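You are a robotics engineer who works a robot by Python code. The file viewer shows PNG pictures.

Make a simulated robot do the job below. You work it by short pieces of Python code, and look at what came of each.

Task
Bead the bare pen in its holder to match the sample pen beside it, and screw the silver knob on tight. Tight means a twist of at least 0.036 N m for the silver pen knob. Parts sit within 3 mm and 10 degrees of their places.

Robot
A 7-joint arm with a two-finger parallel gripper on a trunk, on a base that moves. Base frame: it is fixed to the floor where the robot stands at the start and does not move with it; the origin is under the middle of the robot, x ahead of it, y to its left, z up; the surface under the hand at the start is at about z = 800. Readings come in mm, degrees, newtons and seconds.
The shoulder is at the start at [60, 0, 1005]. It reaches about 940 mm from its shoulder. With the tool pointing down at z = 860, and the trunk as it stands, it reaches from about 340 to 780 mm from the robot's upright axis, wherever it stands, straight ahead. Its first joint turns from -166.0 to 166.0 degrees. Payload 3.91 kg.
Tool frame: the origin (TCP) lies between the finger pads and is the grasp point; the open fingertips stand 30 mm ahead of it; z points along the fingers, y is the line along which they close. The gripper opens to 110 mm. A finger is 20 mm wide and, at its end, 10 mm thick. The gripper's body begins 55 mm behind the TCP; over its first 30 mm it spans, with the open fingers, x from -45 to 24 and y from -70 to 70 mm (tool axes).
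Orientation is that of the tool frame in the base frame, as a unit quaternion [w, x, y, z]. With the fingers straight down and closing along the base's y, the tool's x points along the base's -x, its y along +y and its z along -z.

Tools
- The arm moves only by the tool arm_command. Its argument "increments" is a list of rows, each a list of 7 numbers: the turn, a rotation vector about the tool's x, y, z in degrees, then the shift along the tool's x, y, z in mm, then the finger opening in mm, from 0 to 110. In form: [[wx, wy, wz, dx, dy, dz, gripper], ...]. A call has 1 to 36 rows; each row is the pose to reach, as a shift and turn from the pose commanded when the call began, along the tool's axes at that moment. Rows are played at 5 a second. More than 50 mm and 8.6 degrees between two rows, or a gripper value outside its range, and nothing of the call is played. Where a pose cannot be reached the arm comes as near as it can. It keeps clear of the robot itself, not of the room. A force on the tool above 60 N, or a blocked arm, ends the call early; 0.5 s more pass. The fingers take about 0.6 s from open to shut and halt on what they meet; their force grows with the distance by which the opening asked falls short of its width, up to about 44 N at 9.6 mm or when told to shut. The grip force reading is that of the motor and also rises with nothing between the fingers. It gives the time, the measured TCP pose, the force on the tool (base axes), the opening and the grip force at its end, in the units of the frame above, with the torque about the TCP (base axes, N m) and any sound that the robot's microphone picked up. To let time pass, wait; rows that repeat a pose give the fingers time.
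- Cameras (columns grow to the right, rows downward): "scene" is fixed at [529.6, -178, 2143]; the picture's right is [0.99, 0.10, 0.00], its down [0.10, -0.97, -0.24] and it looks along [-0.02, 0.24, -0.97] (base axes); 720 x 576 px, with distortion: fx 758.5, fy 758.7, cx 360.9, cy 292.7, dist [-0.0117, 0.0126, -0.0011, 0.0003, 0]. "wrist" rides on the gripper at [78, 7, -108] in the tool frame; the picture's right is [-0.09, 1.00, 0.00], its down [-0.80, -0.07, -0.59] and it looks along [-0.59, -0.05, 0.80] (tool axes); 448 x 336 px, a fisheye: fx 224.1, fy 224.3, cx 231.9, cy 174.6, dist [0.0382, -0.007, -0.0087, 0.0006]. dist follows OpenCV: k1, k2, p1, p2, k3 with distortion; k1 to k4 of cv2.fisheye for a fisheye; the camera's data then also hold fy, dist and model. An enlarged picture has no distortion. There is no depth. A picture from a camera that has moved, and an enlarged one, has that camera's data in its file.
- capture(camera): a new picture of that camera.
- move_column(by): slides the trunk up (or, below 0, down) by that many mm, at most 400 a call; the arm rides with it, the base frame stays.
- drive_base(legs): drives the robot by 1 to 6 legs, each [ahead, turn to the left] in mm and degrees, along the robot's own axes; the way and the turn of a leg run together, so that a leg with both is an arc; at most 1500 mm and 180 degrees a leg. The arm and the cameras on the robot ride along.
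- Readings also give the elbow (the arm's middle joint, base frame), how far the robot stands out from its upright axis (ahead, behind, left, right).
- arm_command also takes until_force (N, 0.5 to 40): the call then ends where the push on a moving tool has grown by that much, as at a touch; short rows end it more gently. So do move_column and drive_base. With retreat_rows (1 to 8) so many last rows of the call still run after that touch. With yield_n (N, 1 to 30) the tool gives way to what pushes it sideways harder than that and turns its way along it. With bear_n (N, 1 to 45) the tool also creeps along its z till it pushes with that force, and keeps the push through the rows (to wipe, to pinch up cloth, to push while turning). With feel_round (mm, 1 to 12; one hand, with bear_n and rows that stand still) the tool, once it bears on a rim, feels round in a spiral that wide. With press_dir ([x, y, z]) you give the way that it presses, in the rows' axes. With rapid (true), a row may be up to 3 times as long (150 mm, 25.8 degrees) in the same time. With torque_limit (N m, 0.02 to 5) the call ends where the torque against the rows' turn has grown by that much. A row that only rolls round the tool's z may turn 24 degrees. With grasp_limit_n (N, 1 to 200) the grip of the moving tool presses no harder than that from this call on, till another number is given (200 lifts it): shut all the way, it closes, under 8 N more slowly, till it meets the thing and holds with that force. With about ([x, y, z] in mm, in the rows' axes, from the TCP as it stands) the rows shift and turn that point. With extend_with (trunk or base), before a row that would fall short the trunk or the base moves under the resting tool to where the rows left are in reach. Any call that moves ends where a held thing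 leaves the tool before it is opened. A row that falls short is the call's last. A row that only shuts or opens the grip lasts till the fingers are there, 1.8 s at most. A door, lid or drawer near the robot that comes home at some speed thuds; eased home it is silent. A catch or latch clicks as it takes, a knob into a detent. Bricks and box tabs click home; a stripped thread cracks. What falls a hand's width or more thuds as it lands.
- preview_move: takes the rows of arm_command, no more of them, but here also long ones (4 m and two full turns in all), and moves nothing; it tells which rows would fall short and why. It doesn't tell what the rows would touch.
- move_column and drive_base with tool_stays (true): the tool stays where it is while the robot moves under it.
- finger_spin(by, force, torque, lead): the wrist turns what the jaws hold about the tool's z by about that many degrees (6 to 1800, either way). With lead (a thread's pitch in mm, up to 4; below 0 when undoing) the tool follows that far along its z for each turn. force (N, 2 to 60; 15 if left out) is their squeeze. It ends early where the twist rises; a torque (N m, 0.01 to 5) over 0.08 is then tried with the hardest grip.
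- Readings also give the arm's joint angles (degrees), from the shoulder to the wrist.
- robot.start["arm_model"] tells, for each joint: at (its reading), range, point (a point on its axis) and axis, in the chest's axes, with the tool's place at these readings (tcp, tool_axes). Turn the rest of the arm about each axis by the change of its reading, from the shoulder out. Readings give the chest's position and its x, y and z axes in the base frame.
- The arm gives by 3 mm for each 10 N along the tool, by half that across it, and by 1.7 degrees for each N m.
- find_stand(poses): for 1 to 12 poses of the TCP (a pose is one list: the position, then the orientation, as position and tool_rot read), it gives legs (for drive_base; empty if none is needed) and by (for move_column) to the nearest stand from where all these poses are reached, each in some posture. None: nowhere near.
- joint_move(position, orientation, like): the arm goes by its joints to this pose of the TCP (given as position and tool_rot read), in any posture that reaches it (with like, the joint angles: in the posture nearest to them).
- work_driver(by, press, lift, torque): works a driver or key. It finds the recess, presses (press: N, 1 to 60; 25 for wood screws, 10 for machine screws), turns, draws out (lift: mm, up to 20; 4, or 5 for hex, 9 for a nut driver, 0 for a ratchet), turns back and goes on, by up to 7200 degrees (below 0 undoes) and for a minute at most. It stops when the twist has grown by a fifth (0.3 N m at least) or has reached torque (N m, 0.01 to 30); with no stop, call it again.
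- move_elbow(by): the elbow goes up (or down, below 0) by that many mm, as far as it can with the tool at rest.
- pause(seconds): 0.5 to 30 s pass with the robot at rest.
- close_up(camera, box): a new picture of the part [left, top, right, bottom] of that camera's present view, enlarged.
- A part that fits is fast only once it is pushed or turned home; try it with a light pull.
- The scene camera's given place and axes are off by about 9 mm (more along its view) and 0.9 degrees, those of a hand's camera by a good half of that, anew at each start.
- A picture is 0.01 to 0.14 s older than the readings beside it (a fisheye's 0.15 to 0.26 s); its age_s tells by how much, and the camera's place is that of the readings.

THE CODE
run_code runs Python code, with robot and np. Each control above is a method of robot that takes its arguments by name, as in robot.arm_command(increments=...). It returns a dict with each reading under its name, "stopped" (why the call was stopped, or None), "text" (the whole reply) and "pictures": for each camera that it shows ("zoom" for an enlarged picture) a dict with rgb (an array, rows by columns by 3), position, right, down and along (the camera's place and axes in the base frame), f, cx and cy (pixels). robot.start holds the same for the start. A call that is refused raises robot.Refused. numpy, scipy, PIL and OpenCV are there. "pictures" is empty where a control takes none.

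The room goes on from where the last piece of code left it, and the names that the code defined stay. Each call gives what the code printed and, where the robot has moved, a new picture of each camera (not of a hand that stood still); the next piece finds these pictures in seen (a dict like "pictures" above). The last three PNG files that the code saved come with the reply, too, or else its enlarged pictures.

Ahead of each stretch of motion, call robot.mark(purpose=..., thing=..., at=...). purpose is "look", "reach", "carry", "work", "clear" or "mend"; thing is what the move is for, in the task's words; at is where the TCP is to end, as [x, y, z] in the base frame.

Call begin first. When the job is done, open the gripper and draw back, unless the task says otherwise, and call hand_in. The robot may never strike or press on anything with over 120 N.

Request:
begin()

```text
The code runs in /workdir/runs/start0.
time_s: 0.0
position: [402.5, -108.8, 1147.0]
tool_rot: [0.001, 0.0, 1.0, 0.0]
contact_force: [0.0, 1.2, 0.5]
moment: [-0.02, 0.03, -0.02]
finger_gap: 110.2
grasp_force: 0.1
joint angles: [8.6, -4.3, -8.5, 106.0, -0.6, 78.3, -17.0]
elbow: [70.1, -5.9, 1385.3]
trunk travel left (down, up): [-450.0, 160.0]
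robot x, y, heading: [-1.8, -4.3, -0.1]
stands out: [451.0, 250.0, 258.0, 258.0]
chest position: [-0.3, 0.1, 1005.0]
chest axes: [[1.0, 0.0, 0.0], [0.0, 1.0, 0.0], [0.0, 0.0, 1.0]]
at 0 s; pictures: scene, wrist
```

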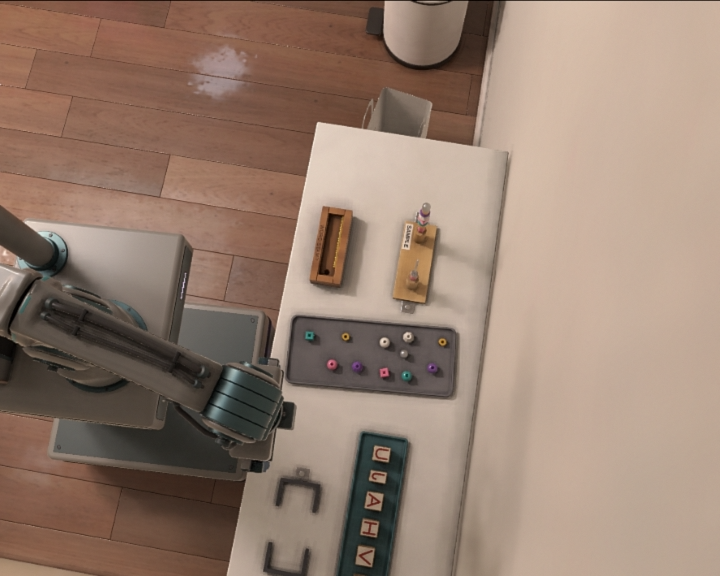

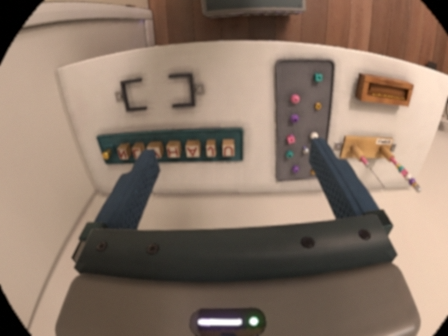

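```python
from PIL import Image
import os
print(robot.start.keys())
print({k:(v if k!='rgb' else v.shape) for k,v in robot.start['pictures']['scene'].items()})
print({k:(v if k!='rgb' else v.shape) for k,v in robot.start['pictures']['wrist'].items()})
print(robot.start['arm_model'])
z1=robot.close_up(camera='scene',box=[360,195,480,315])
z2=robot.close_up(camera='scene',box=[280,300,470,410])
z3=robot.close_up(camera='wrist',box=[330,120,440,210])
for z in (z1,z2,z3):
    print({k:(v if k!='rgb' else v.shape) for k,v in z['pictures']['zoom'].items()})
```

```text
dict_keys(['stopped', 'text', 'time_s', 'position', 'tool_rot', 'contact_force', 'moment', 'finger_gap', 'grasp_force', 'joint angles', 'elbow', 'trunk travel left (down, up)', 'robot x, y, heading', 'stands out', 'chest position', 'chest axes', 'pictures', 'arm_model'])
{'position': array([ 529.6, -178. , 2143. ]), 'right': array([0.995 , 0.1001, 0.    ]), 'down': array([ 0.0971, -0.9659, -0.2398]), 'along': array([-0.024 ,  0.2386, -0.9708]), 'f': 758.5, 'cx': 360.9, 'cy': 292.7, 'fy': 758.7, 'dist': array([-0.0117,  0.0126, -0.0011,  0.0003,  0.    ]), 'model': 'radial', 'age_s': 0.074, 'rgb': (576, 720, 3)}
{'position': array([ 324.7, -103.6, 1256.4]), 'right': array([ 8.730e-02,  9.962e-01, -3.000e-04]), 'down': array([ 0.8014, -0.0701,  0.5941]), 'along': array([ 0.5918, -0.0521, -0.8044]), 'f': 224.1, 'cx': 231.9, 'cy': 174.6, 'fy': 224.3, 'dist': array([ 0.0382, -0.007 , -0.0087,  0.0006]), 'model': 'fisheye', 'age_s': 0.205, 'rgb': (336, 448, 3)}
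{'at': [8.63, -4.33, -8.52, 106.02, -0.64, 78.26, -16.99], 'range': [[-164.0, 164.0], [-84.0, 118.0], [-147.0, 147.0], [2.0, 147.0], [-164.0, 164.0], [-115.0, 115.0], [-172.0, 172.0]], 'point': [[60.0, 0.0, -159.9], [60.0, 0.0, 0.1], [51.5, 1.2, 113.7], [67.7, -6.9, 381.8], [179.8, -41.6, 396.0], [402.6, -109.7, 347.6], [402.6, -109.7, 277.6]], 'axis': [[0.0, 0.0, -1.0], [0.15, 0.9887, 0.0001], [-0.0746, 0.0113, 0.9972], [0.2944, 0.9556, 0.0112], [0.9363, -0.2861, -0.2035], [0.2923, 0.9563, 0.0002], [0.0, 0.0002, -1.0]], 'slides': [False, False, False, False, False, False, False], 'tcp': [402.6, -109.7, 142.6], 'tool_axes': [[-1.0, 0.0, 0.0], [0.0, 1.0, 0.0002], [0.0, 0.0002, -1.0]]}
{'position': array([ 529.6, -178. , 2143. ]), 'right': array([0.995 , 0.1001, 0.    ]), 'down': array([ 0.0971, -0.9659, -0.2398]), 'along': array([-0.024 ,  0.2386, -0.9708]), 'f': 3657.6, 'cx': 75.0, 'cy': 470.7, 'age_s': 0.074, 'rgb': (579, 720, 3)}
{'position': array([ 529.6, -178. , 2143. ]), 'right': array([0.995 , 0.1001, 0.    ]), 'down': array([ 0.0971, -0.9659, -0.2398]), 'along': array([-0.024 ,  0.2386, -0.9708]), 'f': 2872.3, 'cx': 306.5, 'cy': 53.1, 'age_s': 0.074, 'rgb': (579, 720, 3)}
{'position': array([ 324.7, -103.6, 1256.4]), 'right': array([ 8.730e-02,  9.962e-01, -3.000e-04]), 'down': array([ 0.8014, -0.0701,  0.5941]), 'along': array([ 0.5918, -0.0521, -0.8044]), 'f': 523.0, 'cx': -243.1, 'cy': 256.7, 'age_s': 0.205, 'rgb': (448, 448, 3)}
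at 0 s; pictures: 002_zoom.png, 003_zoom.png, 004_zoom.png
```

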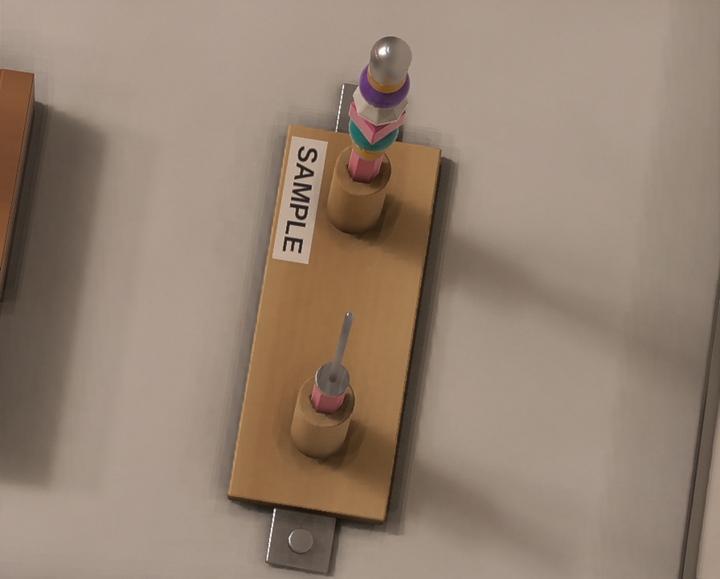

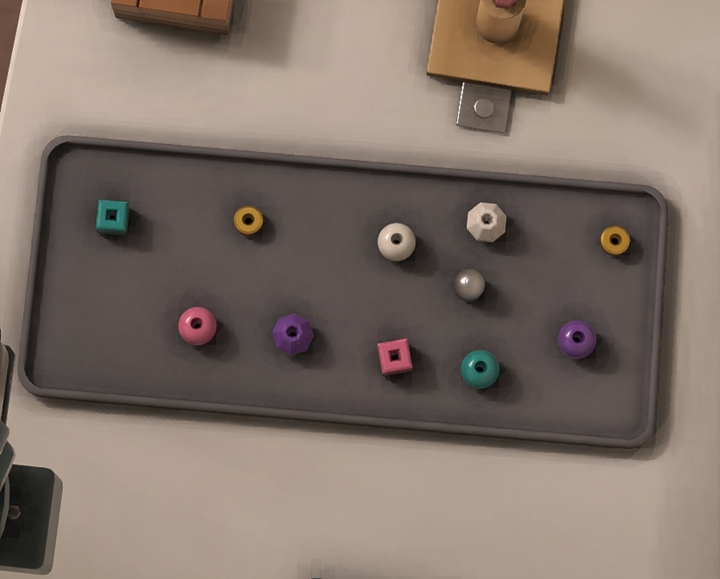

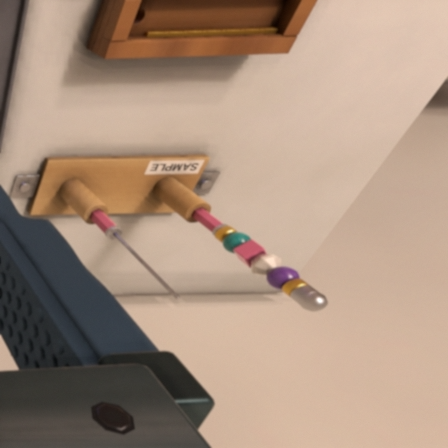

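```python
S0=robot.start['pictures']
za=robot.close_up(camera='scene',box=[400,195,450,245])
zb=robot.close_up(camera='wrist',box=[380,145,425,195])
zc=robot.close_up(camera='scene',box=[370,320,455,390])
for z in (za,zb,zc):
    print({k:(v if k!='rgb' else v.shape) for k,v in z['pictures']['zoom'].items()})
```

```text
{'position': array([ 529.6, -178. , 2143. ]), 'right': array([0.995 , 0.1001, 0.    ]), 'down': array([ 0.0971, -0.9659, -0.2398]), 'along': array([-0.024 ,  0.2386, -0.9708]), 'f': 8778.4, 'cx': -381.9, 'cy': 1129.7, 'age_s': 0.074, 'rgb': (579, 720, 3)}
{'position': array([ 324.7, -103.6, 1256.4]), 'right': array([ 8.730e-02,  9.962e-01, -3.000e-04]), 'down': array([ 0.8014, -0.0701,  0.5941]), 'along': array([ 0.5918, -0.0521, -0.8044]), 'f': 1208.3, 'cx': -922.1, 'cy': 256.9, 'age_s': 0.205, 'rgb': (448, 448, 3)}
{'position': array([ 529.6, -178. , 2143. ]), 'right': array([0.995 , 0.1001, 0.    ]), 'down': array([ 0.0971, -0.9659, -0.2398]), 'along': array([-0.024 ,  0.2386, -0.9708]), 'f': 6263.0, 'cx': -66.3, 'cy': -225.6, 'age_s': 0.074, 'rgb': (579, 720, 3)}
at 0 s; pictures: 005_zoom.png, 006_zoom.png, 007_zoom.png
```

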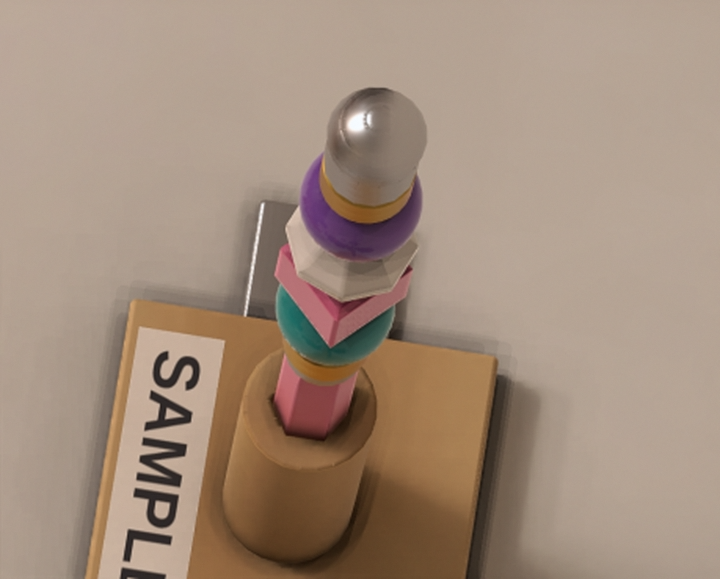

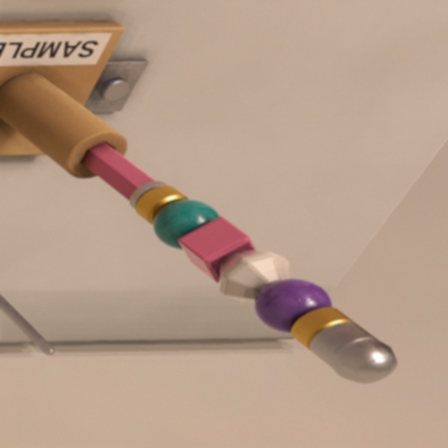

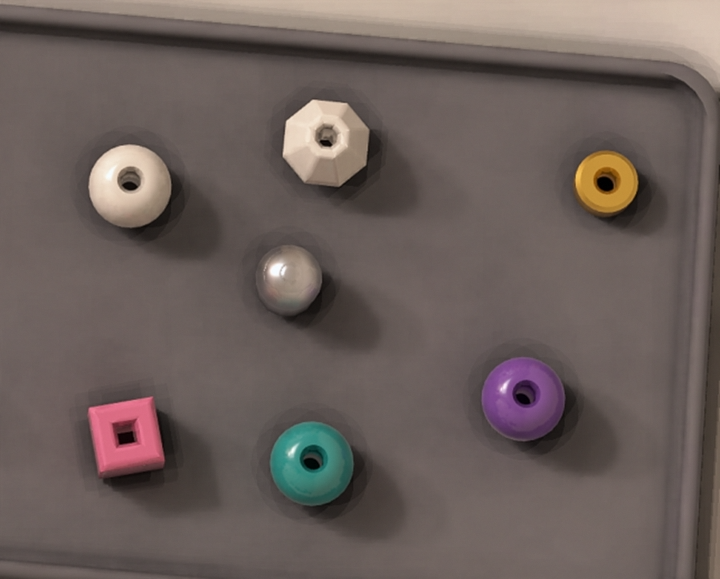

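```python
import cv2
from scipy.spatial.transform import Rotation as Rot
from scipy.optimize import least_squares
np.set_printoptions(precision=2,suppress=True,linewidth=150)
def camR(p):
    M=np.array([p['right'],p['down'],p['along']]).T
    u,s,vt=np.linalg.svd(M); return u@vt
def rayc(p,u,v):
    m=p.get('model')
    if m=='fisheye':
        K=np.array([[p['f'],0,p['cx']],[0,p['fy'],p['cy']],[0,0,1.]])
        x=cv2.fisheye.undistortPoints(np.array([[[u,v]]],float),K,np.array(p['dist'],float))[0,0]
    elif m=='radial':
        K=np.array([[p['f'],0,p['cx']],[0,p['fy'],p['cy']],[0,0,1.]])
        x=cv2.undistortPoints(np.array([[[u,v]]],float),K,np.array(p['dist'],float))[0,0]
    else:
        x=np.array([(u-p['cx'])/p['f'],(v-p['cy'])/p['f']])
    d=np.array([x[0],x[1],1.]); return d/np.linalg.norm(d)
def ray(p,u,v): return np.array(p['position'],float), camR(p)@rayc(p,u,v)
def onz(p,u,v,z):
    o,d=ray(p,u,v); return o+d*(z-o[2])/d[2]
def tri(rs):
    A=np.zeros((3,3));b=np.zeros(3)
    for o,d in rs:
        P=np.eye(3)-np.outer(d,d);A+=P;b+=P@o
    X=np.linalg.solve(A,b)
    return X,[np.linalg.norm((np.eye(3)-np.outer(d,d))@(X-o)) for o,d in rs]
Z1,Z2,Z3,ZA,ZB,ZC=[z['pictures']['zoom'] for z in (z1,z2,z3,za,zb,zc)]
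print('rodtop',tri([ray(Z1,349,315),ray(Z3,177,296)]))
print('collar',tri([ray(Z1,332,378),ray(Z3,115,233)]))
print('screw',tri([ray(Z1,300,540),ray(Z3,24,188)]))
print('knobtop',tri([ray(ZA,378,132),ray(ZB,372,360)]))
for n,(u,v) in dict(gold1=(248,219),gold2=(615,239),teal=(480,369),pink=(395,356),white=(487,222),purple=(577,339),knob=(469,284)).items():
    print(n,onz(Z2,u,v,810))
w1=robot.close_up(camera='wrist',box=[260,55,345,190])
w2=robot.close_up(camera='wrist',box=[70,120,190,260])
w3=robot.close_up(camera='wrist',box=[290,120,410,260])
```

```text
rodtop (array([586.76, 168.33, 979.89]), [np.float64(1.7034822817146575), np.float64(1.7034822817146391)])
collar (array([586.43, 168.08, 901.73]), [np.float64(1.6943586248146882), np.float64(1.6943586248146447)])
screw (array([583.31, 125.96, 825.42]), [np.float64(2.1439913932202326), np.float64(2.1439913932202717)])
knobtop (array([593.22, 258.26, 987.05]), [np.float64(1.5104657350946087), np.float64(1.510465735094387)])
gold1 [477.27  66.73 810.  ]
gold2 [650.08  74.5  810.  ]
teal [592.14   7.03 810.  ]
pink [552.21   9.11 810.  ]
white [589.47  76.57 810.  ]
purple [635.96  25.54 810.  ]
knob [583.58  46.32 810.  ]
at 0 s; pictures: 008_zoom.png, 009_zoom.png, 010_zoom.png
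```

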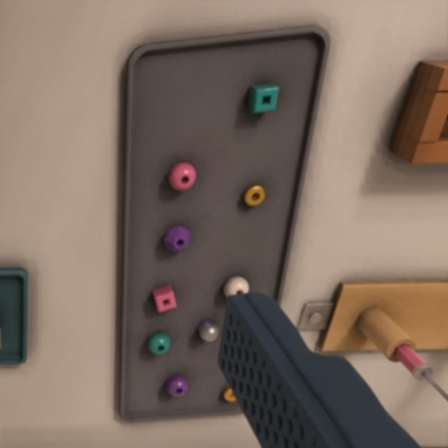

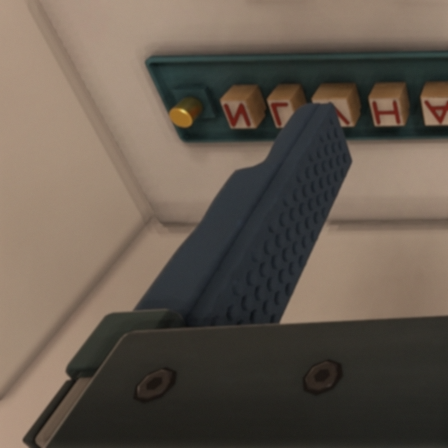

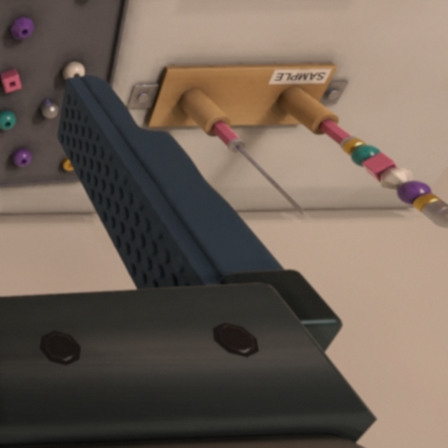

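```python
g1=robot.close_up(camera='scene',box=[190,340,330,490])
g2=robot.close_up(camera='wrist',box=[0,0,448,336])
g3=robot.close_up(camera='scene',box=[392,252,442,302])
G1=g1['pictures']['zoom'];G3=g3['pictures']['zoom']
print({k:(v if k!='rgb' else v.shape) for k,v in G1.items()})
print({k:(v if k!='rgb' else v.shape) for k,v in g2['pictures']['zoom'].items()})
print(g1.keys())
```

```text
{'position': array([ 529.6, -178. , 2143. ]), 'right': array([0.99, 0.1 , 0.  ]), 'down': array([ 0.1 , -0.97, -0.24]), 'along': array([-0.02,  0.24, -0.97]), 'f': 2918.2, 'cx': 748.8, 'cy': -182.1, 'age_s': 0.074, 'rgb': (579, 720, 3)}
{'position': array([ 324.7, -103.6, 1256.4]), 'right': array([ 0.09,  1.  , -0.  ]), 'down': array([ 0.8 , -0.07,  0.59]), 'along': array([ 0.59, -0.05, -0.8 ]), 'f': 104.5, 'cx': 223.8, 'cy': 223.8, 'age_s': 0.205, 'rgb': (448, 448, 3)}
dict_keys(['stopped', 'text', '3.85 times; it has an f, cx and cy of its own', 'pictures'])
at 0 s; pictures: 011_zoom.png, 012_zoom.png, 013_zoom.png
```

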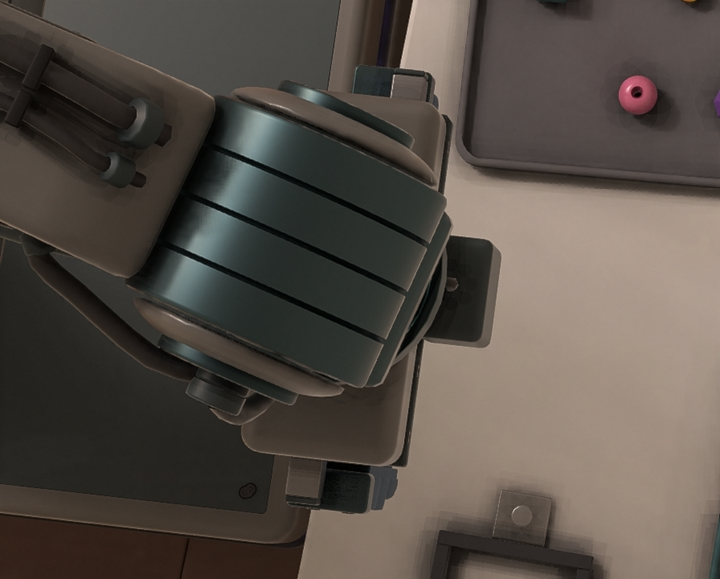

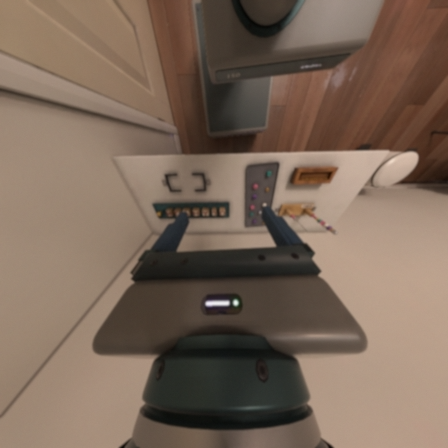

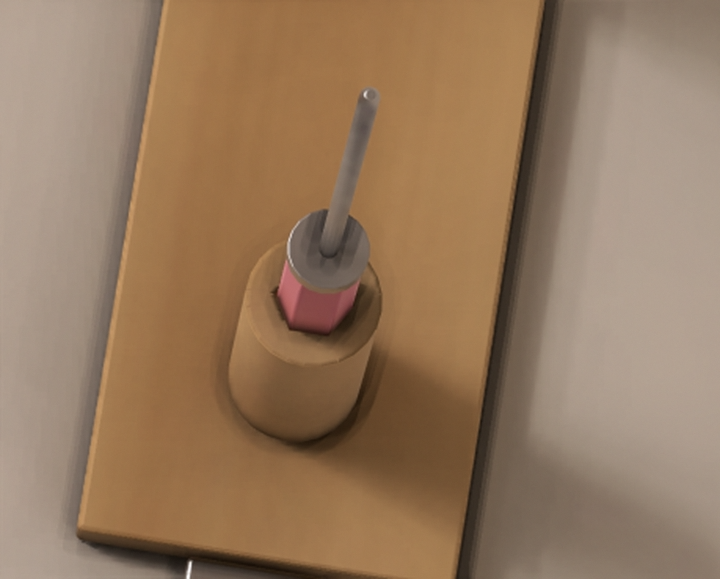

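```python
def Ryaw(psi):
    c,s=np.cos(np.radians(psi)),np.sin(np.radians(psi))
    return np.array([[-c,-s,0],[-s,c,0],[0,0,-1.]]).T
def qR(q): return Rot.from_quat([q[1],q[2],q[3],q[0]]).as_matrix()
CMD=dict(p=np.array(robot.start['position'],float),R=Ryaw(0),psi=0.,g=110.)
LAST=robot.start
LOG=[]
def mkrows(poses):
    rows=[]
    for p,R,g in poses:
        w=Rot.from_matrix(CMD['R'].T@R).as_rotvec(degrees=True)
        d=CMD['R'].T@(np.array(p)-CMD['p'])
        rows.append([float(x) for x in (*w,*d,g)])
    return rows
def path(pts,psi=None,g=None,step=35.,astep=7.5,nmin=2,blend=25.,gfrac=(0,1),afrac=(0,1)):
    P=[CMD['p'].copy()]+[np.array(p,float) for p in pts]
    # polyline with rounded corners
    Q=[P[0]]
    for i in range(1,len(P)-1):
        a,b,c=P[i-1],P[i],P[i+1]
        r1=min(blend,np.linalg.norm(a-b)*.5);r2=min(blend,np.linalg.norm(c-b)*.5)
        s=b+(a-b)/np.linalg.norm(a-b)*r1;e=b+(c-b)/np.linalg.norm(c-b)*r2
        for t in np.linspace(0,1,12): Q.append((1-t)**2*s+2*t*(1-t)*b+t*t*e)
    Q.append(P[-1]);Q=np.array(Q)
    L=np.r_[0,np.cumsum(np.linalg.norm(np.diff(Q,axis=0),axis=1))]
    psi=CMD['psi'] if psi is None else psi; g=CMD['g'] if g is None else g
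    n=max(nmin,int(np.ceil(1.3*max(L[-1]/step,abs(psi-CMD['psi'])/astep/(afrac[1]-afrac[0])))))
    out=[]
    for k in range(1,n+1):
        t=k/n; s=0.5*t+0.5*(3*t*t-2*t**3)
        p=np.array([np.interp(s*L[-1],L,Q[:,j]) for j in range(3)])
        sa=np.clip((s-afrac[0])/(afrac[1]-afrac[0]),0,1); sg=np.clip((s-gfrac[0])/(gfrac[1]-gfrac[0]),0,1)
        out.append((p,Ryaw(CMD['psi']+(psi-CMD['psi'])*sa),CMD['g']+(g-CMD['g'])*sg))
    return out,psi,g
def tilt(r):
    R=qR(r['tool_rot']); psi=np.degrees(np.arctan2(-R[1,0],-R[0,0]))
    return psi,np.degrees(R[:2,2])
def rep(r):
    print('t',r['time_s'],'pos',r['position'],'cmd',CMD['p'],'yaw/tilt',tilt(r),'F',r['contact_force'],'M',r['moment'],'gap',r['finger_gap'],'gf',r['grasp_force'],'stopped',r['stopped'])
def play(poses,psi,g,**kw):
    global LAST
    r=robot.arm_command(increments=mkrows(poses),**kw)
    CMD.update(p=np.array(poses[-1][0],float),R=poses[-1][1],psi=psi,g=g)
    LAST=r;LOG.append(r);rep(r)
    if r['stopped']: print(r['text'])
    return r
def go(pts,psi=None,g=None,kw={},**k):
    poses,psi,g=path(pts,psi,g,**k); return play(poses,psi,g,**kw)
VIEWS={}
def tiles(name,boxes):
    out=[]
    for b in boxes: out.append(robot.close_up(camera='wrist',box=list(b))['pictures']['zoom'])
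    VIEWS.setdefault(name,dict(r=LAST,tiles=[]))['tiles']+=out
    return out
VIEWS['S']=dict(r=robot.start,tiles=[Z3,ZB,w1['pictures']['zoom'],w2['pictures']['zoom'],w3['pictures']['zoom']])
# more start tiles for calibration
tiles('S',[(275,62,335,122),(275,120,335,180),(100,65,160,125),(155,62,215,122),(135,140,175,180),(300,128,345,178),(335,130,395,195)])
robot.mark(purpose='reach',thing='first gold spacer bead',at=[477,67,840])
r=go([[455,20,1020]],psi=60,g=70)
print(r['text'])
```

```text
t 3.0 pos [455.6, 20.3, 1020.6] cmd [ 455.   20. 1020.] yaw/tilt (np.float64(60.25714364290275), array([-0.04, -0.16])) F [-0.3, -0.1, -1.3] M [0.0, 0.0, -0.01] gap 69.7 gf 0.1 stopped None
time_s: 3.0
position: [455.6, 20.3, 1020.6]
tool_rot: [-0.001, -0.502, 0.865, -0.001]
contact_force: [-0.3, -0.1, -1.3]
moment: [0.0, 0.0, -0.01]
finger_gap: 69.7
grasp_force: 0.1
joint angles: [-1.5, 6.3, 1.4, 115.6, -0.3, 58.2, -57.1]
elbow: [140.3, 4.3, 1378.8]
joints allow a turn about the tool's z of: [230.0, -110.0]
trunk travel left (down, up): [-450.0, 160.0]
robot x, y, heading: [-1.8, -4.3, -0.1]
stands out: [516.0, 250.0, 258.0, 258.0]
chest position: [-0.2, 0.2, 1005.0]
chest axes: [[1.0, 0.0, -0.0001], [0.0, 1.0, -0.0001], [0.0001, 0.0001, 1.0]]
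at 3 s; pictures: scene, wrist, 018_zoom.png, 019_zoom.png, 020_zoom.png
```

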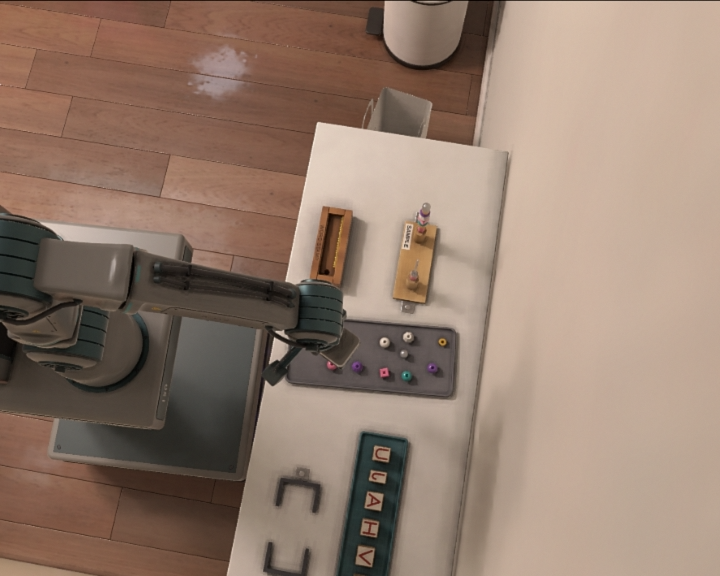

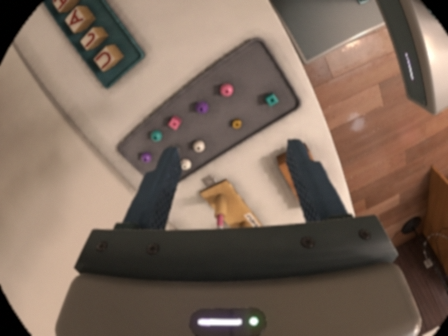

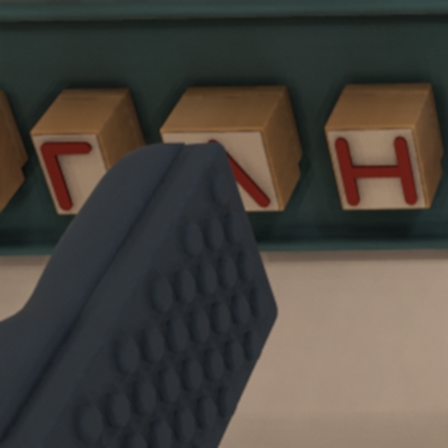

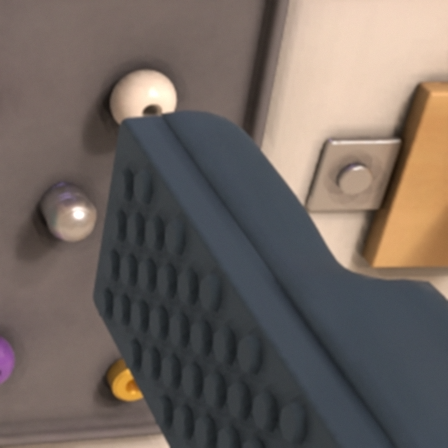

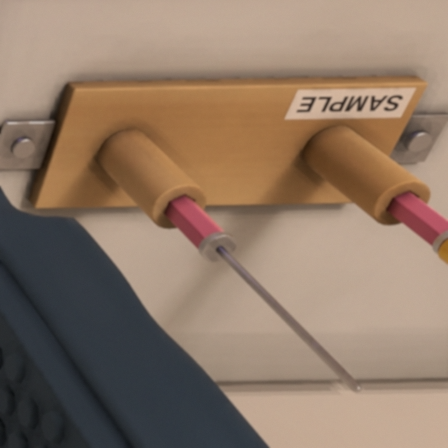

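```python
def mosaic(ts,fn,cols=2):
    ims=[t['rgb'] if isinstance(t,dict) else t for t in ts]
    h=max(i.shape[0] for i in ims);w=max(i.shape[1] for i in ims)
    rows=(len(ims)+cols-1)//cols
    M=np.zeros((rows*h,cols*w,3),np.uint8)
    for k,i in enumerate(ims): M[(k//cols)*h:(k//cols)*h+i.shape[0],(k%cols)*w:(k%cols)*w+i.shape[1]]=i
    Image.fromarray(M).save(fn)
TA=tiles('A',[(212,75,287,140),(135,95,215,170),(155,135,230,210),(272,128,322,178)])
mosaic(TA,'A.png')
mosaic(VIEWS['S']['tiles'][5:9],'S.png')
for t in TA: print(t['f'],t['cx'],t['cy'])
print(LAST['tool_rot'], LAST['pictures']['wrist']['right'].round(5).tolist(),LAST['pictures']['wrist']['position'].tolist(),TA[0]['position'].tolist())
```

```text
1240.4 117.4 618.9
1114.9 532.1 453.7
1278.3 458.6 236.4
1671.3 -285.0 395.4
Traceback (most recent call last):
  File "code6", line 13, in <module>
    print(LAST['tool_rot'], LAST['pictures']['wrist']['right'].round(5).tolist(),LAST['pictures']['wrist']['position'].tolist(),TA[0]['position'].tolist())
                            ~~~~~~~~~~~~~~~~^^^^^^^^^
KeyError: 'wrist'
at 3 s; pictures: A.png, S.png
```

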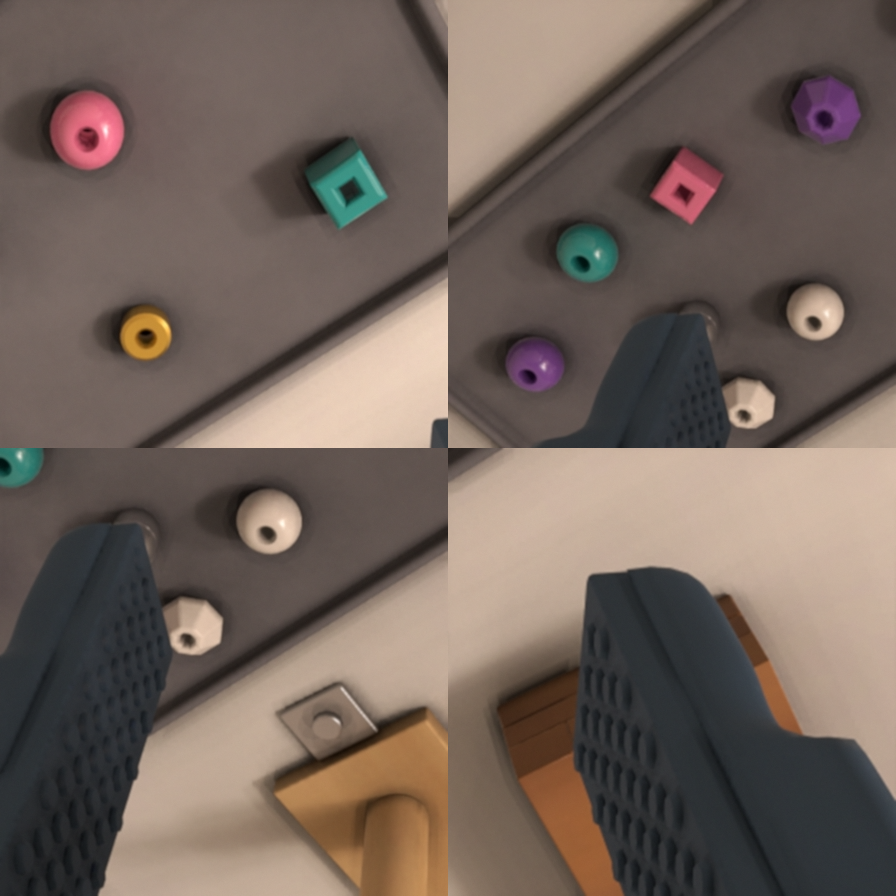

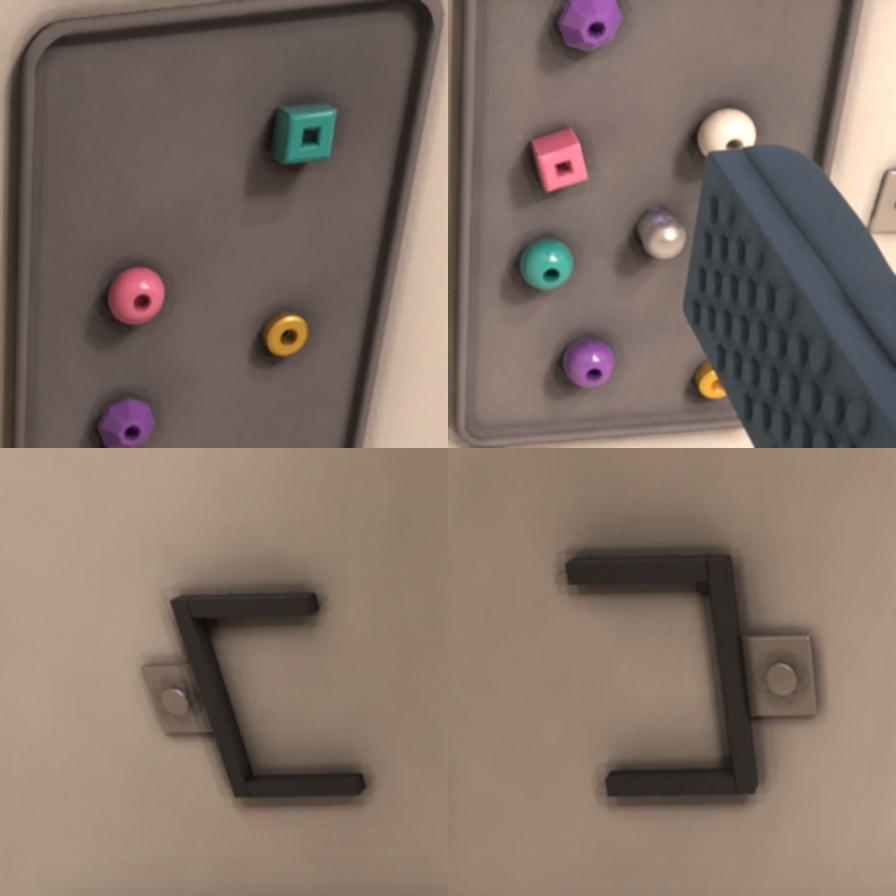

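```python
TS=VIEWS['S']['tiles']
OBS=[]  # (view, tile, name, u, v)
def add(view,t,**k):
    for n,(u,v) in k.items(): OBS.append((view,t,n,u,v))
add('A',TA[0],pinkball=(88,139),tealcube=(349.5,192),gold1=(146.5,337))
add('A',TA[1],purpfac=(376,119),pink=(236,194),teal=(133,263.5),purple=(80,376),whiteball=(366,323),white=(296,414))
add('A',TA[2],screw=(326,278))
add('S',TS[5],tealcube=(311,136),pinkball=(142.5,301),gold1=(289,337))
add('S',TS[6],purpfac=(148,29),pink=(115.5,167),teal=(103,274.5),purple=(146,373.5))
add('S',TS[10],screw=(355,179))
add('S',TS[11],rod=(357,387),collar=(219,248))
add('scene',Z2,tealcube=(112,214.5),gold1=(248,219.5),pinkball=(196,323),purpfac=(292,331))
add('scene',ZC,whiteball=(129,179),white=(327,136),gold2=(605,180.5),pink=(126,433),teal=(313,458),purple=(525,392))
add('scene',Z1,screw=(300,540))
add('scene',G3,rod=(370,95),collar=(329,248))
for n in ['pinkball','tealcube','gold1','purpfac','pink','teal','purple','screw']:
    print(n,tri([ray(t,u,v) for vw,t,m,u,v in OBS if m==n and vw!='scene']))
for nm in 'SA':
    r=VIEWS[nm]['r'];t=VIEWS[nm]['tiles'][0]
    Rt=qR(r['tool_rot']);print(np.round(Rt.T@camR(t),4).tolist(),Rt.T@(t['position']-r['position']))
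```

```text
pinkball (array([464.18,  15.46, 830.38]), [np.float64(3.3840401444027783), np.float64(3.384040144402804)])
tealcube (array([418.88,  58.97, 836.49]), [np.float64(2.982361593383217), np.float64(2.9823615933832985)])
gold1 (array([476.3 ,  59.03, 843.97]), [np.float64(2.9207356437273413), np.float64(2.920735643727282)])
purpfac (array([509.67,  16.72, 827.06]), [np.float64(3.5477117499112616), np.float64(3.547711749911283)])
pink (array([573.73,  17.98, 793.51]), [np.float64(3.370745129812509), np.float64(3.370745129812576)])
teal (array([643.29,  25.18, 753.96]), [np.float64(2.51500876150221), np.float64(2.5150087615021164)])
purple (array([734.59,  61.26, 702.13]), [np.float64(0.6680079813202494), np.float64(0.6680079813200677)])
screw (array([528.67,  76.36, 917.53]), [np.float64(0.7466046127582265), np.float64(0.7466046127582603)])
[[-0.0873, -0.8025, -0.5902], [0.9962, -0.0701, -0.0521], [0.0005, -0.5925, 0.8056]] [  77.58    5.2  -109.56]
[[-0.089, -0.8013, -0.5917], [0.996, -0.0718, -0.0526], [-0.0003, -0.594, 0.8045]] [  78.13    6.93 -109.09]
at 3 s; pictures: none, as the robot has not moved
```

```python
ZPRI={'gold1':(810,8),'gold2':(810,8)}
def bundle(sig_p=0.5,sig_r=0.1,verbose=True,extra=None,nextra=0):
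    names=sorted({o[2] for o in OBS}); views=sorted({o[0] for o in OBS if o[0]!='scene'})
    pre=[(vw,np.array(t['position'],float),camR(t),n,rayc(t,u,v)) for vw,t,n,u,v in OBS]
    X0=[]
    for n in names:
        if n in PTS: X0.append(PTS[n]);continue
        rs=[(o,R@d) for vw,o,R,m,d in pre if m==n]
        if len(rs)>1: X0.append(tri(rs)[0])
        else: o,d=rs[0];X0.append(o+d*(812-o[2])/d[2])
    nv=len(views)
    def unpack(x): return x[:6],x[6:12],x[12:12+6*nv].reshape(-1,6),x[12+6*nv:12+6*nv+3*len(names)].reshape(-1,3),x[12+6*nv+3*len(names):]
    def res(x,det=False):
        w,s,V,X,e=unpack(x);out=[]
        Rw=Rot.from_rotvec(w[:3],degrees=True).as_matrix();Rs=Rot.from_rotvec(s[:3],degrees=True).as_matrix()
        RV=Rot.from_rotvec(V[:,:3],degrees=True).as_matrix()
        for vw,o,R,n,d in pre:
            if vw=='scene': oo=o+s[3:];RR=R@Rs;sg=0.012
            else:
                i=views.index(vw);oo=o+R@w[3:]+V[i,3:];RR=RV[i]@R@Rw;sg=0.05
            q=RR.T@(X[names.index(n)]-oo);q/=np.linalg.norm(q)
            out+=list(np.degrees(q-d)/sg)
        if det: return np.array(out).reshape(-1,3)
        out+=list(w[:3]/0.5)+list(w[3:]/4)+list(s[:3]/0.7)+list(s[3:]/9)
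        for i,vw in enumerate(views):
            k=2 if vw=='S' else 1
            out+=list(V[i,:3]/sig_r/k)+list(V[i,3:]/sig_p/k)
        for n,(z,sg) in ZPRI.items():
            if n in names: out.append((X[names.index(n),2]-z)/sg)
        P=dict(zip(names,X))
        for a,b in [('gold1','gold2'),('teal','purple'),('teal','pinkball'),('teal','whiteball'),('pink','tealcube'),('white','purpfac')]:
            if a in P and b in P: out.append((P[a][2]-P[b][2])/0.2)
        if extra: out+=list(extra(w,P,e))
        return np.array(out)
    x0=np.r_[np.zeros(12+6*nv),np.array(X0).ravel(),np.zeros(nextra)]
    sol=least_squares(res,x0,loss='soft_l1',f_scale=2)
    w,s,V,X,e=unpack(sol.x)
    C=np.linalg.inv(sol.jac.T@sol.jac);sd=np.sqrt(np.diag(C));sw,ss,sV,sX,se=unpack(sd)
    CAL.update(w=w,s=s,V=dict(zip(views,V)),e=e)
    PTS.update(dict(zip(names,X)))
    if verbose:
        print('cost',sol.cost,'wrist',w,'+-',sw,'scene',s,'extra',e,se)
        for vw,v in zip(views,V): print(' view',vw,v)
        for n,a,b in zip(names,X,sX): print(' ',n,a,'+-',b)
        rr=np.linalg.norm(res(sol.x,True),axis=1)
        print(' worst',[(pre[i][0],pre[i][3],round(rr[i],1)) for i in np.argsort(-rr)[:6]])
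PTS={};CAL={}
bundle()
```

```text
cost 4.451283205787983 wrist [ 0.1   0.18  0.   -0.63 -6.   -0.56] +- [0.28 0.32 0.35 2.01 3.05 2.83] scene [-0.08  0.07  0.01  0.19  2.84  5.7 ] extra [] []
 view A [ 0.02 -0.01  0.    0.03 -0.06  0.04]
 view S [ 0.01  0.08  0.01 -0.12  0.2  -0.3 ]
  collar [588.77 176.32 886.83] +- [2.91 2.92 4.11]
  gold1 [479.25  68.09 812.69] +- [2.17 2.32 4.18]
  gold2 [652.19  75.83 812.69] +- [3.06 3.09 4.18]
  pink [554.12  10.29 818.24] +- [2.47 2.5  4.21]
  pinkball [460.64  15.53 820.68] +- [2.02 2.14 4.18]
  purpfac [505.61  16.22 820.26] +- [2.22 2.29 4.2 ]
  purple [637.9   26.97 820.69] +- [2.94 2.93 4.18]
  rod [588.8  176.16 968.83] +- [2.95 2.81 3.9 ]
  screw [585.6  134.48 806.16] +- [2.8  2.94 4.31]
  teal [594.11   8.49 820.68] +- [2.67 2.68 4.18]
  tealcube [415.53  63.03 818.23] +- [1.94 2.13 4.21]
  white [591.1   78.12 820.24] +- [2.73 2.77 4.2 ]
  whiteball [549.57  64.51 820.68] +- [2.48 2.56 4.18]
 worst [('A', 'screw', np.float64(1.0)), ('S', 'gold1', np.float64(0.8)), ('A', 'pink', np.float64(0.7)), ('A', 'gold1', np.float64(0.7)), ('scene', 'screw', np.float64(0.7)), ('S', 'purpfac', np.float64(0.6))]
at 3 s; pictures: none, as the robot has not moved
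```

```python
r=go([[479,68,890]],psi=90,g=30)
```

```text
t 4.7 pos [476.8, 66.8, 889.1] cmd [479.  68. 890.] yaw/tilt (np.float64(90.16231055593668), array([0.16, 0.16])) F [-0.8, -0.1, 0.1] M [0.01, -0.02, 0.0] gap 29.9 gf 0.1 stopped None
at 5 s; pictures: scene, wrist
```

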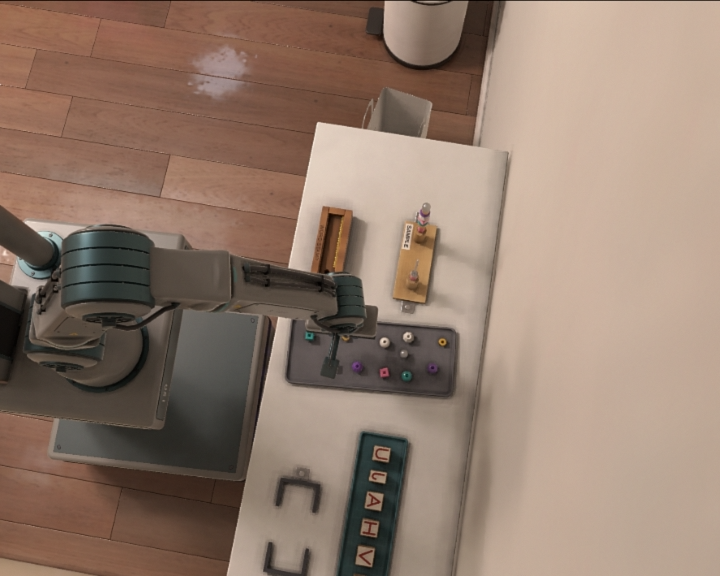

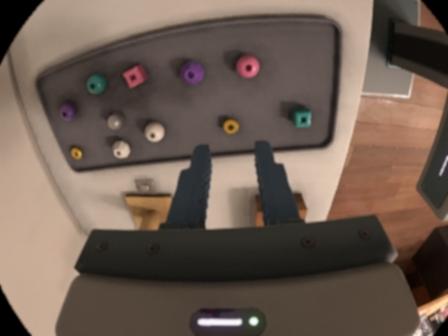

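```python
TB=tiles('B',[(185,108,280,203),(175,45,265,100),(80,58,155,110),(100,105,172,177),(52,95,132,175),(280,100,325,140),(120,165,180,225),(215,110,247,142)])
mosaic(TB[:4],'B1.png');mosaic(TB[4:],'B2.png')
Rt=qR(LAST['tool_rot']);t=TB[0];print(np.round(Rt.T@camR(t),4).tolist(),Rt.T@(t['position']-LAST['position']))
print(LAST['text'])
def fk(r):
    m=robot.start['arm_model'];q=np.array(r['joint angles'])-np.array(m['at'])
    T=np.eye(4)
    for a,p,d in zip(m['axis'],m['point'],q):
        a=np.array(a);a=a/np.linalg.norm(a);p=np.array(p);R=Rot.from_rotvec(a*d,degrees=True).as_matrix()
        M=np.eye(4);M[:3,:3]=R;M[:3,3]=p-R@p;T=T@M
    x=T[:3,:3]@np.array(m['tcp'])+T[:3,3]
    return np.array(r['chest position'])+np.array(r['chest axes']).T@x
for r in [robot.start]+LOG: print(fk(r),r['position'])
```

```text
[[-0.0893, -0.8019, -0.5908], [0.996, -0.0719, -0.053], [-0.0, -0.5931, 0.8051]] [  76.57    5.51 -110.33]
time_s: 4.7
position: [476.8, 66.8, 889.1]
tool_rot: [-0.002, 0.708, -0.706, 0.0]
contact_force: [-0.8, -0.1, 0.1]
moment: [0.01, -0.02, 0.0]
finger_gap: 29.9
grasp_force: 0.1
joint angles: [-2.9, 21.7, 7.4, 119.7, -4.3, 38.7, -77.0]
elbow: [235.5, 13.3, 1343.9]
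joints allow a turn about the tool's z of: [310.0, -150.0]
trunk travel left (down, up): [-450.0, 160.0]
robot x, y, heading: [-1.8, -4.3, -0.1]
stands out: [534.0, 250.0, 258.0, 258.0]
chest position: [-0.3, 0.1, 1005.1]
chest axes: [[1.0, 0.0, 0.0], [0.0, 1.0, 0.0001], [0.0, -0.0001, 1.0]]
[ 402.45 -109.16 1147.54] [402.5, -108.8, 1147.0]
[ 455.38   19.13 1020.72] [455.6, 20.3, 1020.6]
[478.03  67.94 890.43] [476.8, 66.8, 889.1]
at 5 s; pictures: B1.png, B2.png
```

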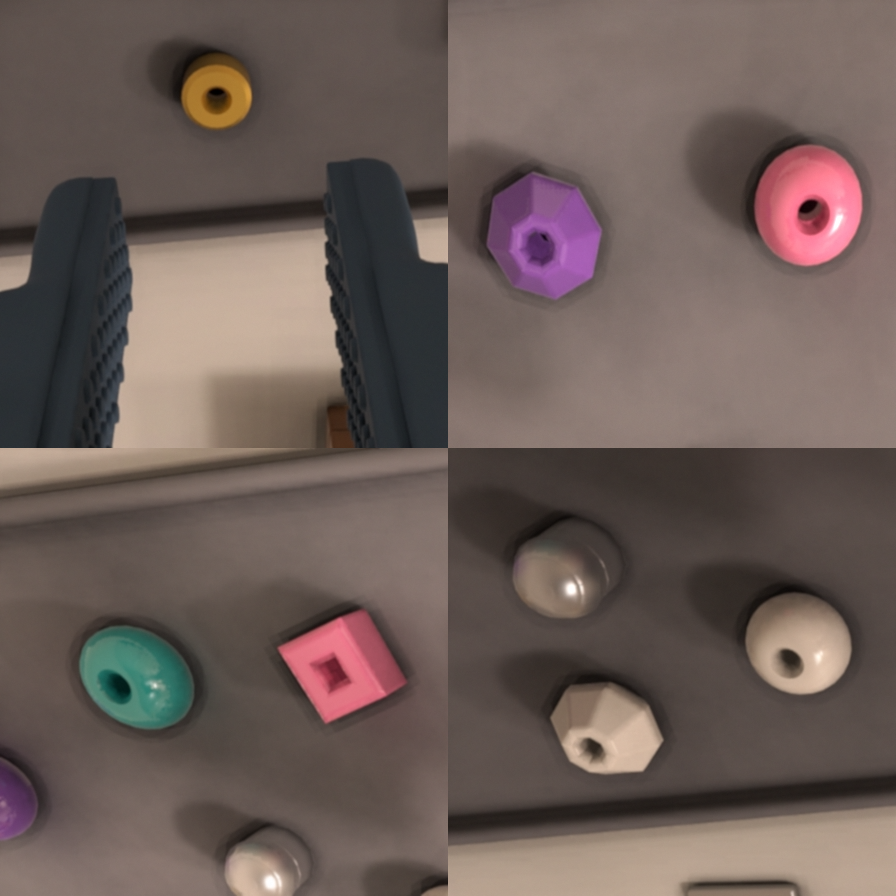

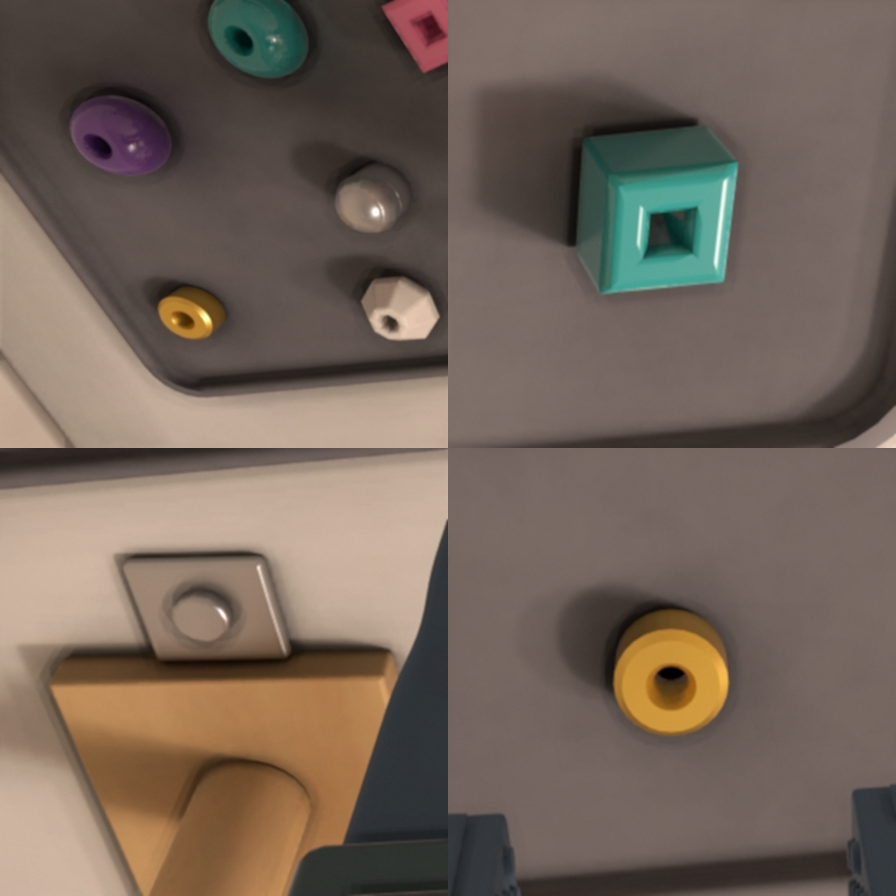

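```python
add('B',TB[7],gold1=(671.5-448,685-448))
add('B',TB[1],purpfac=(540-448,248),pinkball=(812.5-448,214))
add('B',TB[2],teal=(114,687-448),pink=(330,673-448))
add('B',TB[3],whiteball=(789-448,663-448),white=(590-448,749-448))
add('B',TB[4],purple=(96,146),gold2=(182,320))
add('B',TB[5],tealcube=(671-448,232))
add('B',TB[6],screw=(200,618-448))
RM=np.array([[-0.0890,-0.8019,-0.5908],[0.996,-0.0717,-0.0528],[0,-0.5931,0.8051]]);u_,s_,v_=np.linalg.svd(RM);RM=u_@v_
TM=np.array([77.5,6.7,-108.7])
FOBS=[(TS[9],222,143,1,-1,110.1),(TS[9],277,312,-1,-1,110.1),(TS[10],122,121,1,1,110.1),(TS[10],94,297,-1,1,110.1),
(TA[2],141,77,1,-1,69.9),(TA[2],172,202,-1,-1,69.9),(TA[3],141,129,1,1,69.9),(TA[3],126,320,-1,1,69.9),(TB[0],116,179,1,-1,29.95),(TB[0],327,163,1,1,29.95)]
FPRE=[(rayc(t,u,v),sx,sy,g) for t,u,v,sx,sy,g in FOBS]
def extra(w,P,e):
    Rc=RM@Rot.from_rotvec(w[:3],degrees=True).as_matrix();oc=TM+RM@w[3:];out=[]
    for d,sx,sy,g in FPRE:
        q=Rc.T@(np.array([sx*(9+e[0]),sy*(g/2+e[1]),30+e[2]])-oc);q/=np.linalg.norm(q)
        out+=list(np.degrees(q-d)/0.1)
    out+=[e[0]/3,e[1]/1.5,e[2]/0.5]
    return out
ZPRI={'gold1':(810,15)}
bundle(sig_p=0.3,sig_r=0.05,extra=extra,nextra=3)
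print('cam in tool',TM+RM@CAL['w'][3:]);print(np.array(extra(CAL['w'],PTS,CAL['e'])[:-3]).reshape(-1,3))
```

```text
cost 77.8517811715464 wrist [-0.1   0.49 -0.49 -1.71 -5.85 -0.76] +- [0.14 0.16 0.12 0.51 0.49 1.29] scene [-0.09  0.03 -0.81  0.52  3.35  7.67] extra [ 0.56  1.72 -0.01] [0.15 0.41 0.5 ]
 view A [-0.03 -0.03  0.05  0.05 -0.26  0.06]
 view B [ 0.01  0.04 -0.1  -0.08  0.2  -0.02]
 view S [ 0.02 -0.01  0.08  0.13  0.17 -0.2 ]
  collar [587.46 178.01 888.34] +- [0.78 1.18 1.67]
  gold1 [479.54  68.   814.56] +- [0.41 0.83 1.58]
  gold2 [652.51  78.43 814.59] +- [0.85 1.08 1.58]
  pink [555.32  11.54 819.62] +- [0.57 0.79 1.42]
  pinkball [461.8   15.41 821.63] +- [0.4  0.69 1.48]
  purpfac [506.43  16.83 821.69] +- [0.46 0.74 1.54]
  purple [639.03  29.32 821.71] +- [0.8  0.97 1.49]
  rod [587.27 177.93 970.19] +- [0.97 1.27 1.55]
  screw [585.02 136.02 807.96] +- [0.68 1.12 1.68]
  teal [595.29  10.4  821.65] +- [0.68 0.87 1.48]
  tealcube [415.92  62.15 819.61] +- [0.41 0.72 1.41]
  white [591.36  79.86 821.69] +- [0.67 0.96 1.54]
  whiteball [549.91  65.74 821.64] +- [0.54 0.87 1.48]
 worst [('A', 'screw', np.float64(1.7)), ('A', 'tealcube', np.float64(1.4)), ('A', 'pinkball', np.float64(1.2)), ('B', 'pinkball', np.float64(1.1)), ('B', 'tealcube', np.float64(1.1)), ('A', 'pink', np.float64(0.9))]
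cam in tool [  82.79    5.46 -105.84]
[[-1.49  0.8  -0.45]
 [-1.15  0.09 -0.38]
 [ 1.58 -0.25 -0.64]
 [ 1.41  0.38 -0.48]
 [ 6.06 -0.65  1.39]
 [ 6.63  1.3   1.48]
 [-6.94  0.01  1.72]
 [-6.47 -4.73  1.32]
 [-2.94 -0.13 -0.33]
 [ 2.59  0.19 -0.25]]
at 5 s; pictures: none, as the robot has not moved
```

```python
def camtool():
    w=CAL['w'];return TM+RM@w[3:],RM@Rot.from_rotvec(w[:3],degrees=True).as_matrix()
oc,Rc=camtool()
for d,sx,sy,g in FPRE:
    e=Rc@d;print(g,sx,sy,oc+e*(30-oc[2])/e[2])
TF=tiles('B',[(188,138,228,178),(244,134,284,174)])
mosaic(TF+[TA[2],TA[3]],'F.png')
for t in (TS[9],TS[10],TA[2],TA[3],TB[0]): print(t['f'],t['cx'],t['cy'],t['rgb'].shape)
```

```text
110.1 1 -1 [  9.77 -56.22  30.  ]
110.1 -1 -1 [ -9.57 -56.37  30.  ]
110.1 1 1 [ 9.49 56.27 30.  ]
110.1 -1 1 [-9.4  56.28 30.  ]
69.9 1 -1 [  9.55 -38.49  30.  ]
69.9 -1 -1 [ -8.93 -38.62  30.  ]
69.9 1 1 [ 9.49 38.69 30.  ]
69.9 -1 1 [-11.38  38.76  30.  ]
29.95 1 -1 [  9.44 -15.9   30.  ]
29.95 1 1 [ 9.66 15.99 30.  ]
1671.3 826.0 340.3 (448, 448, 3)
1671.3 -501.0 401.1 (448, 448, 3)
1278.3 458.6 236.4 (448, 448, 3)
1671.3 -285.0 395.4 (448, 448, 3)
1015.1 220.9 315.2 (448, 448, 3)
at 5 s; pictures: F.png
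```

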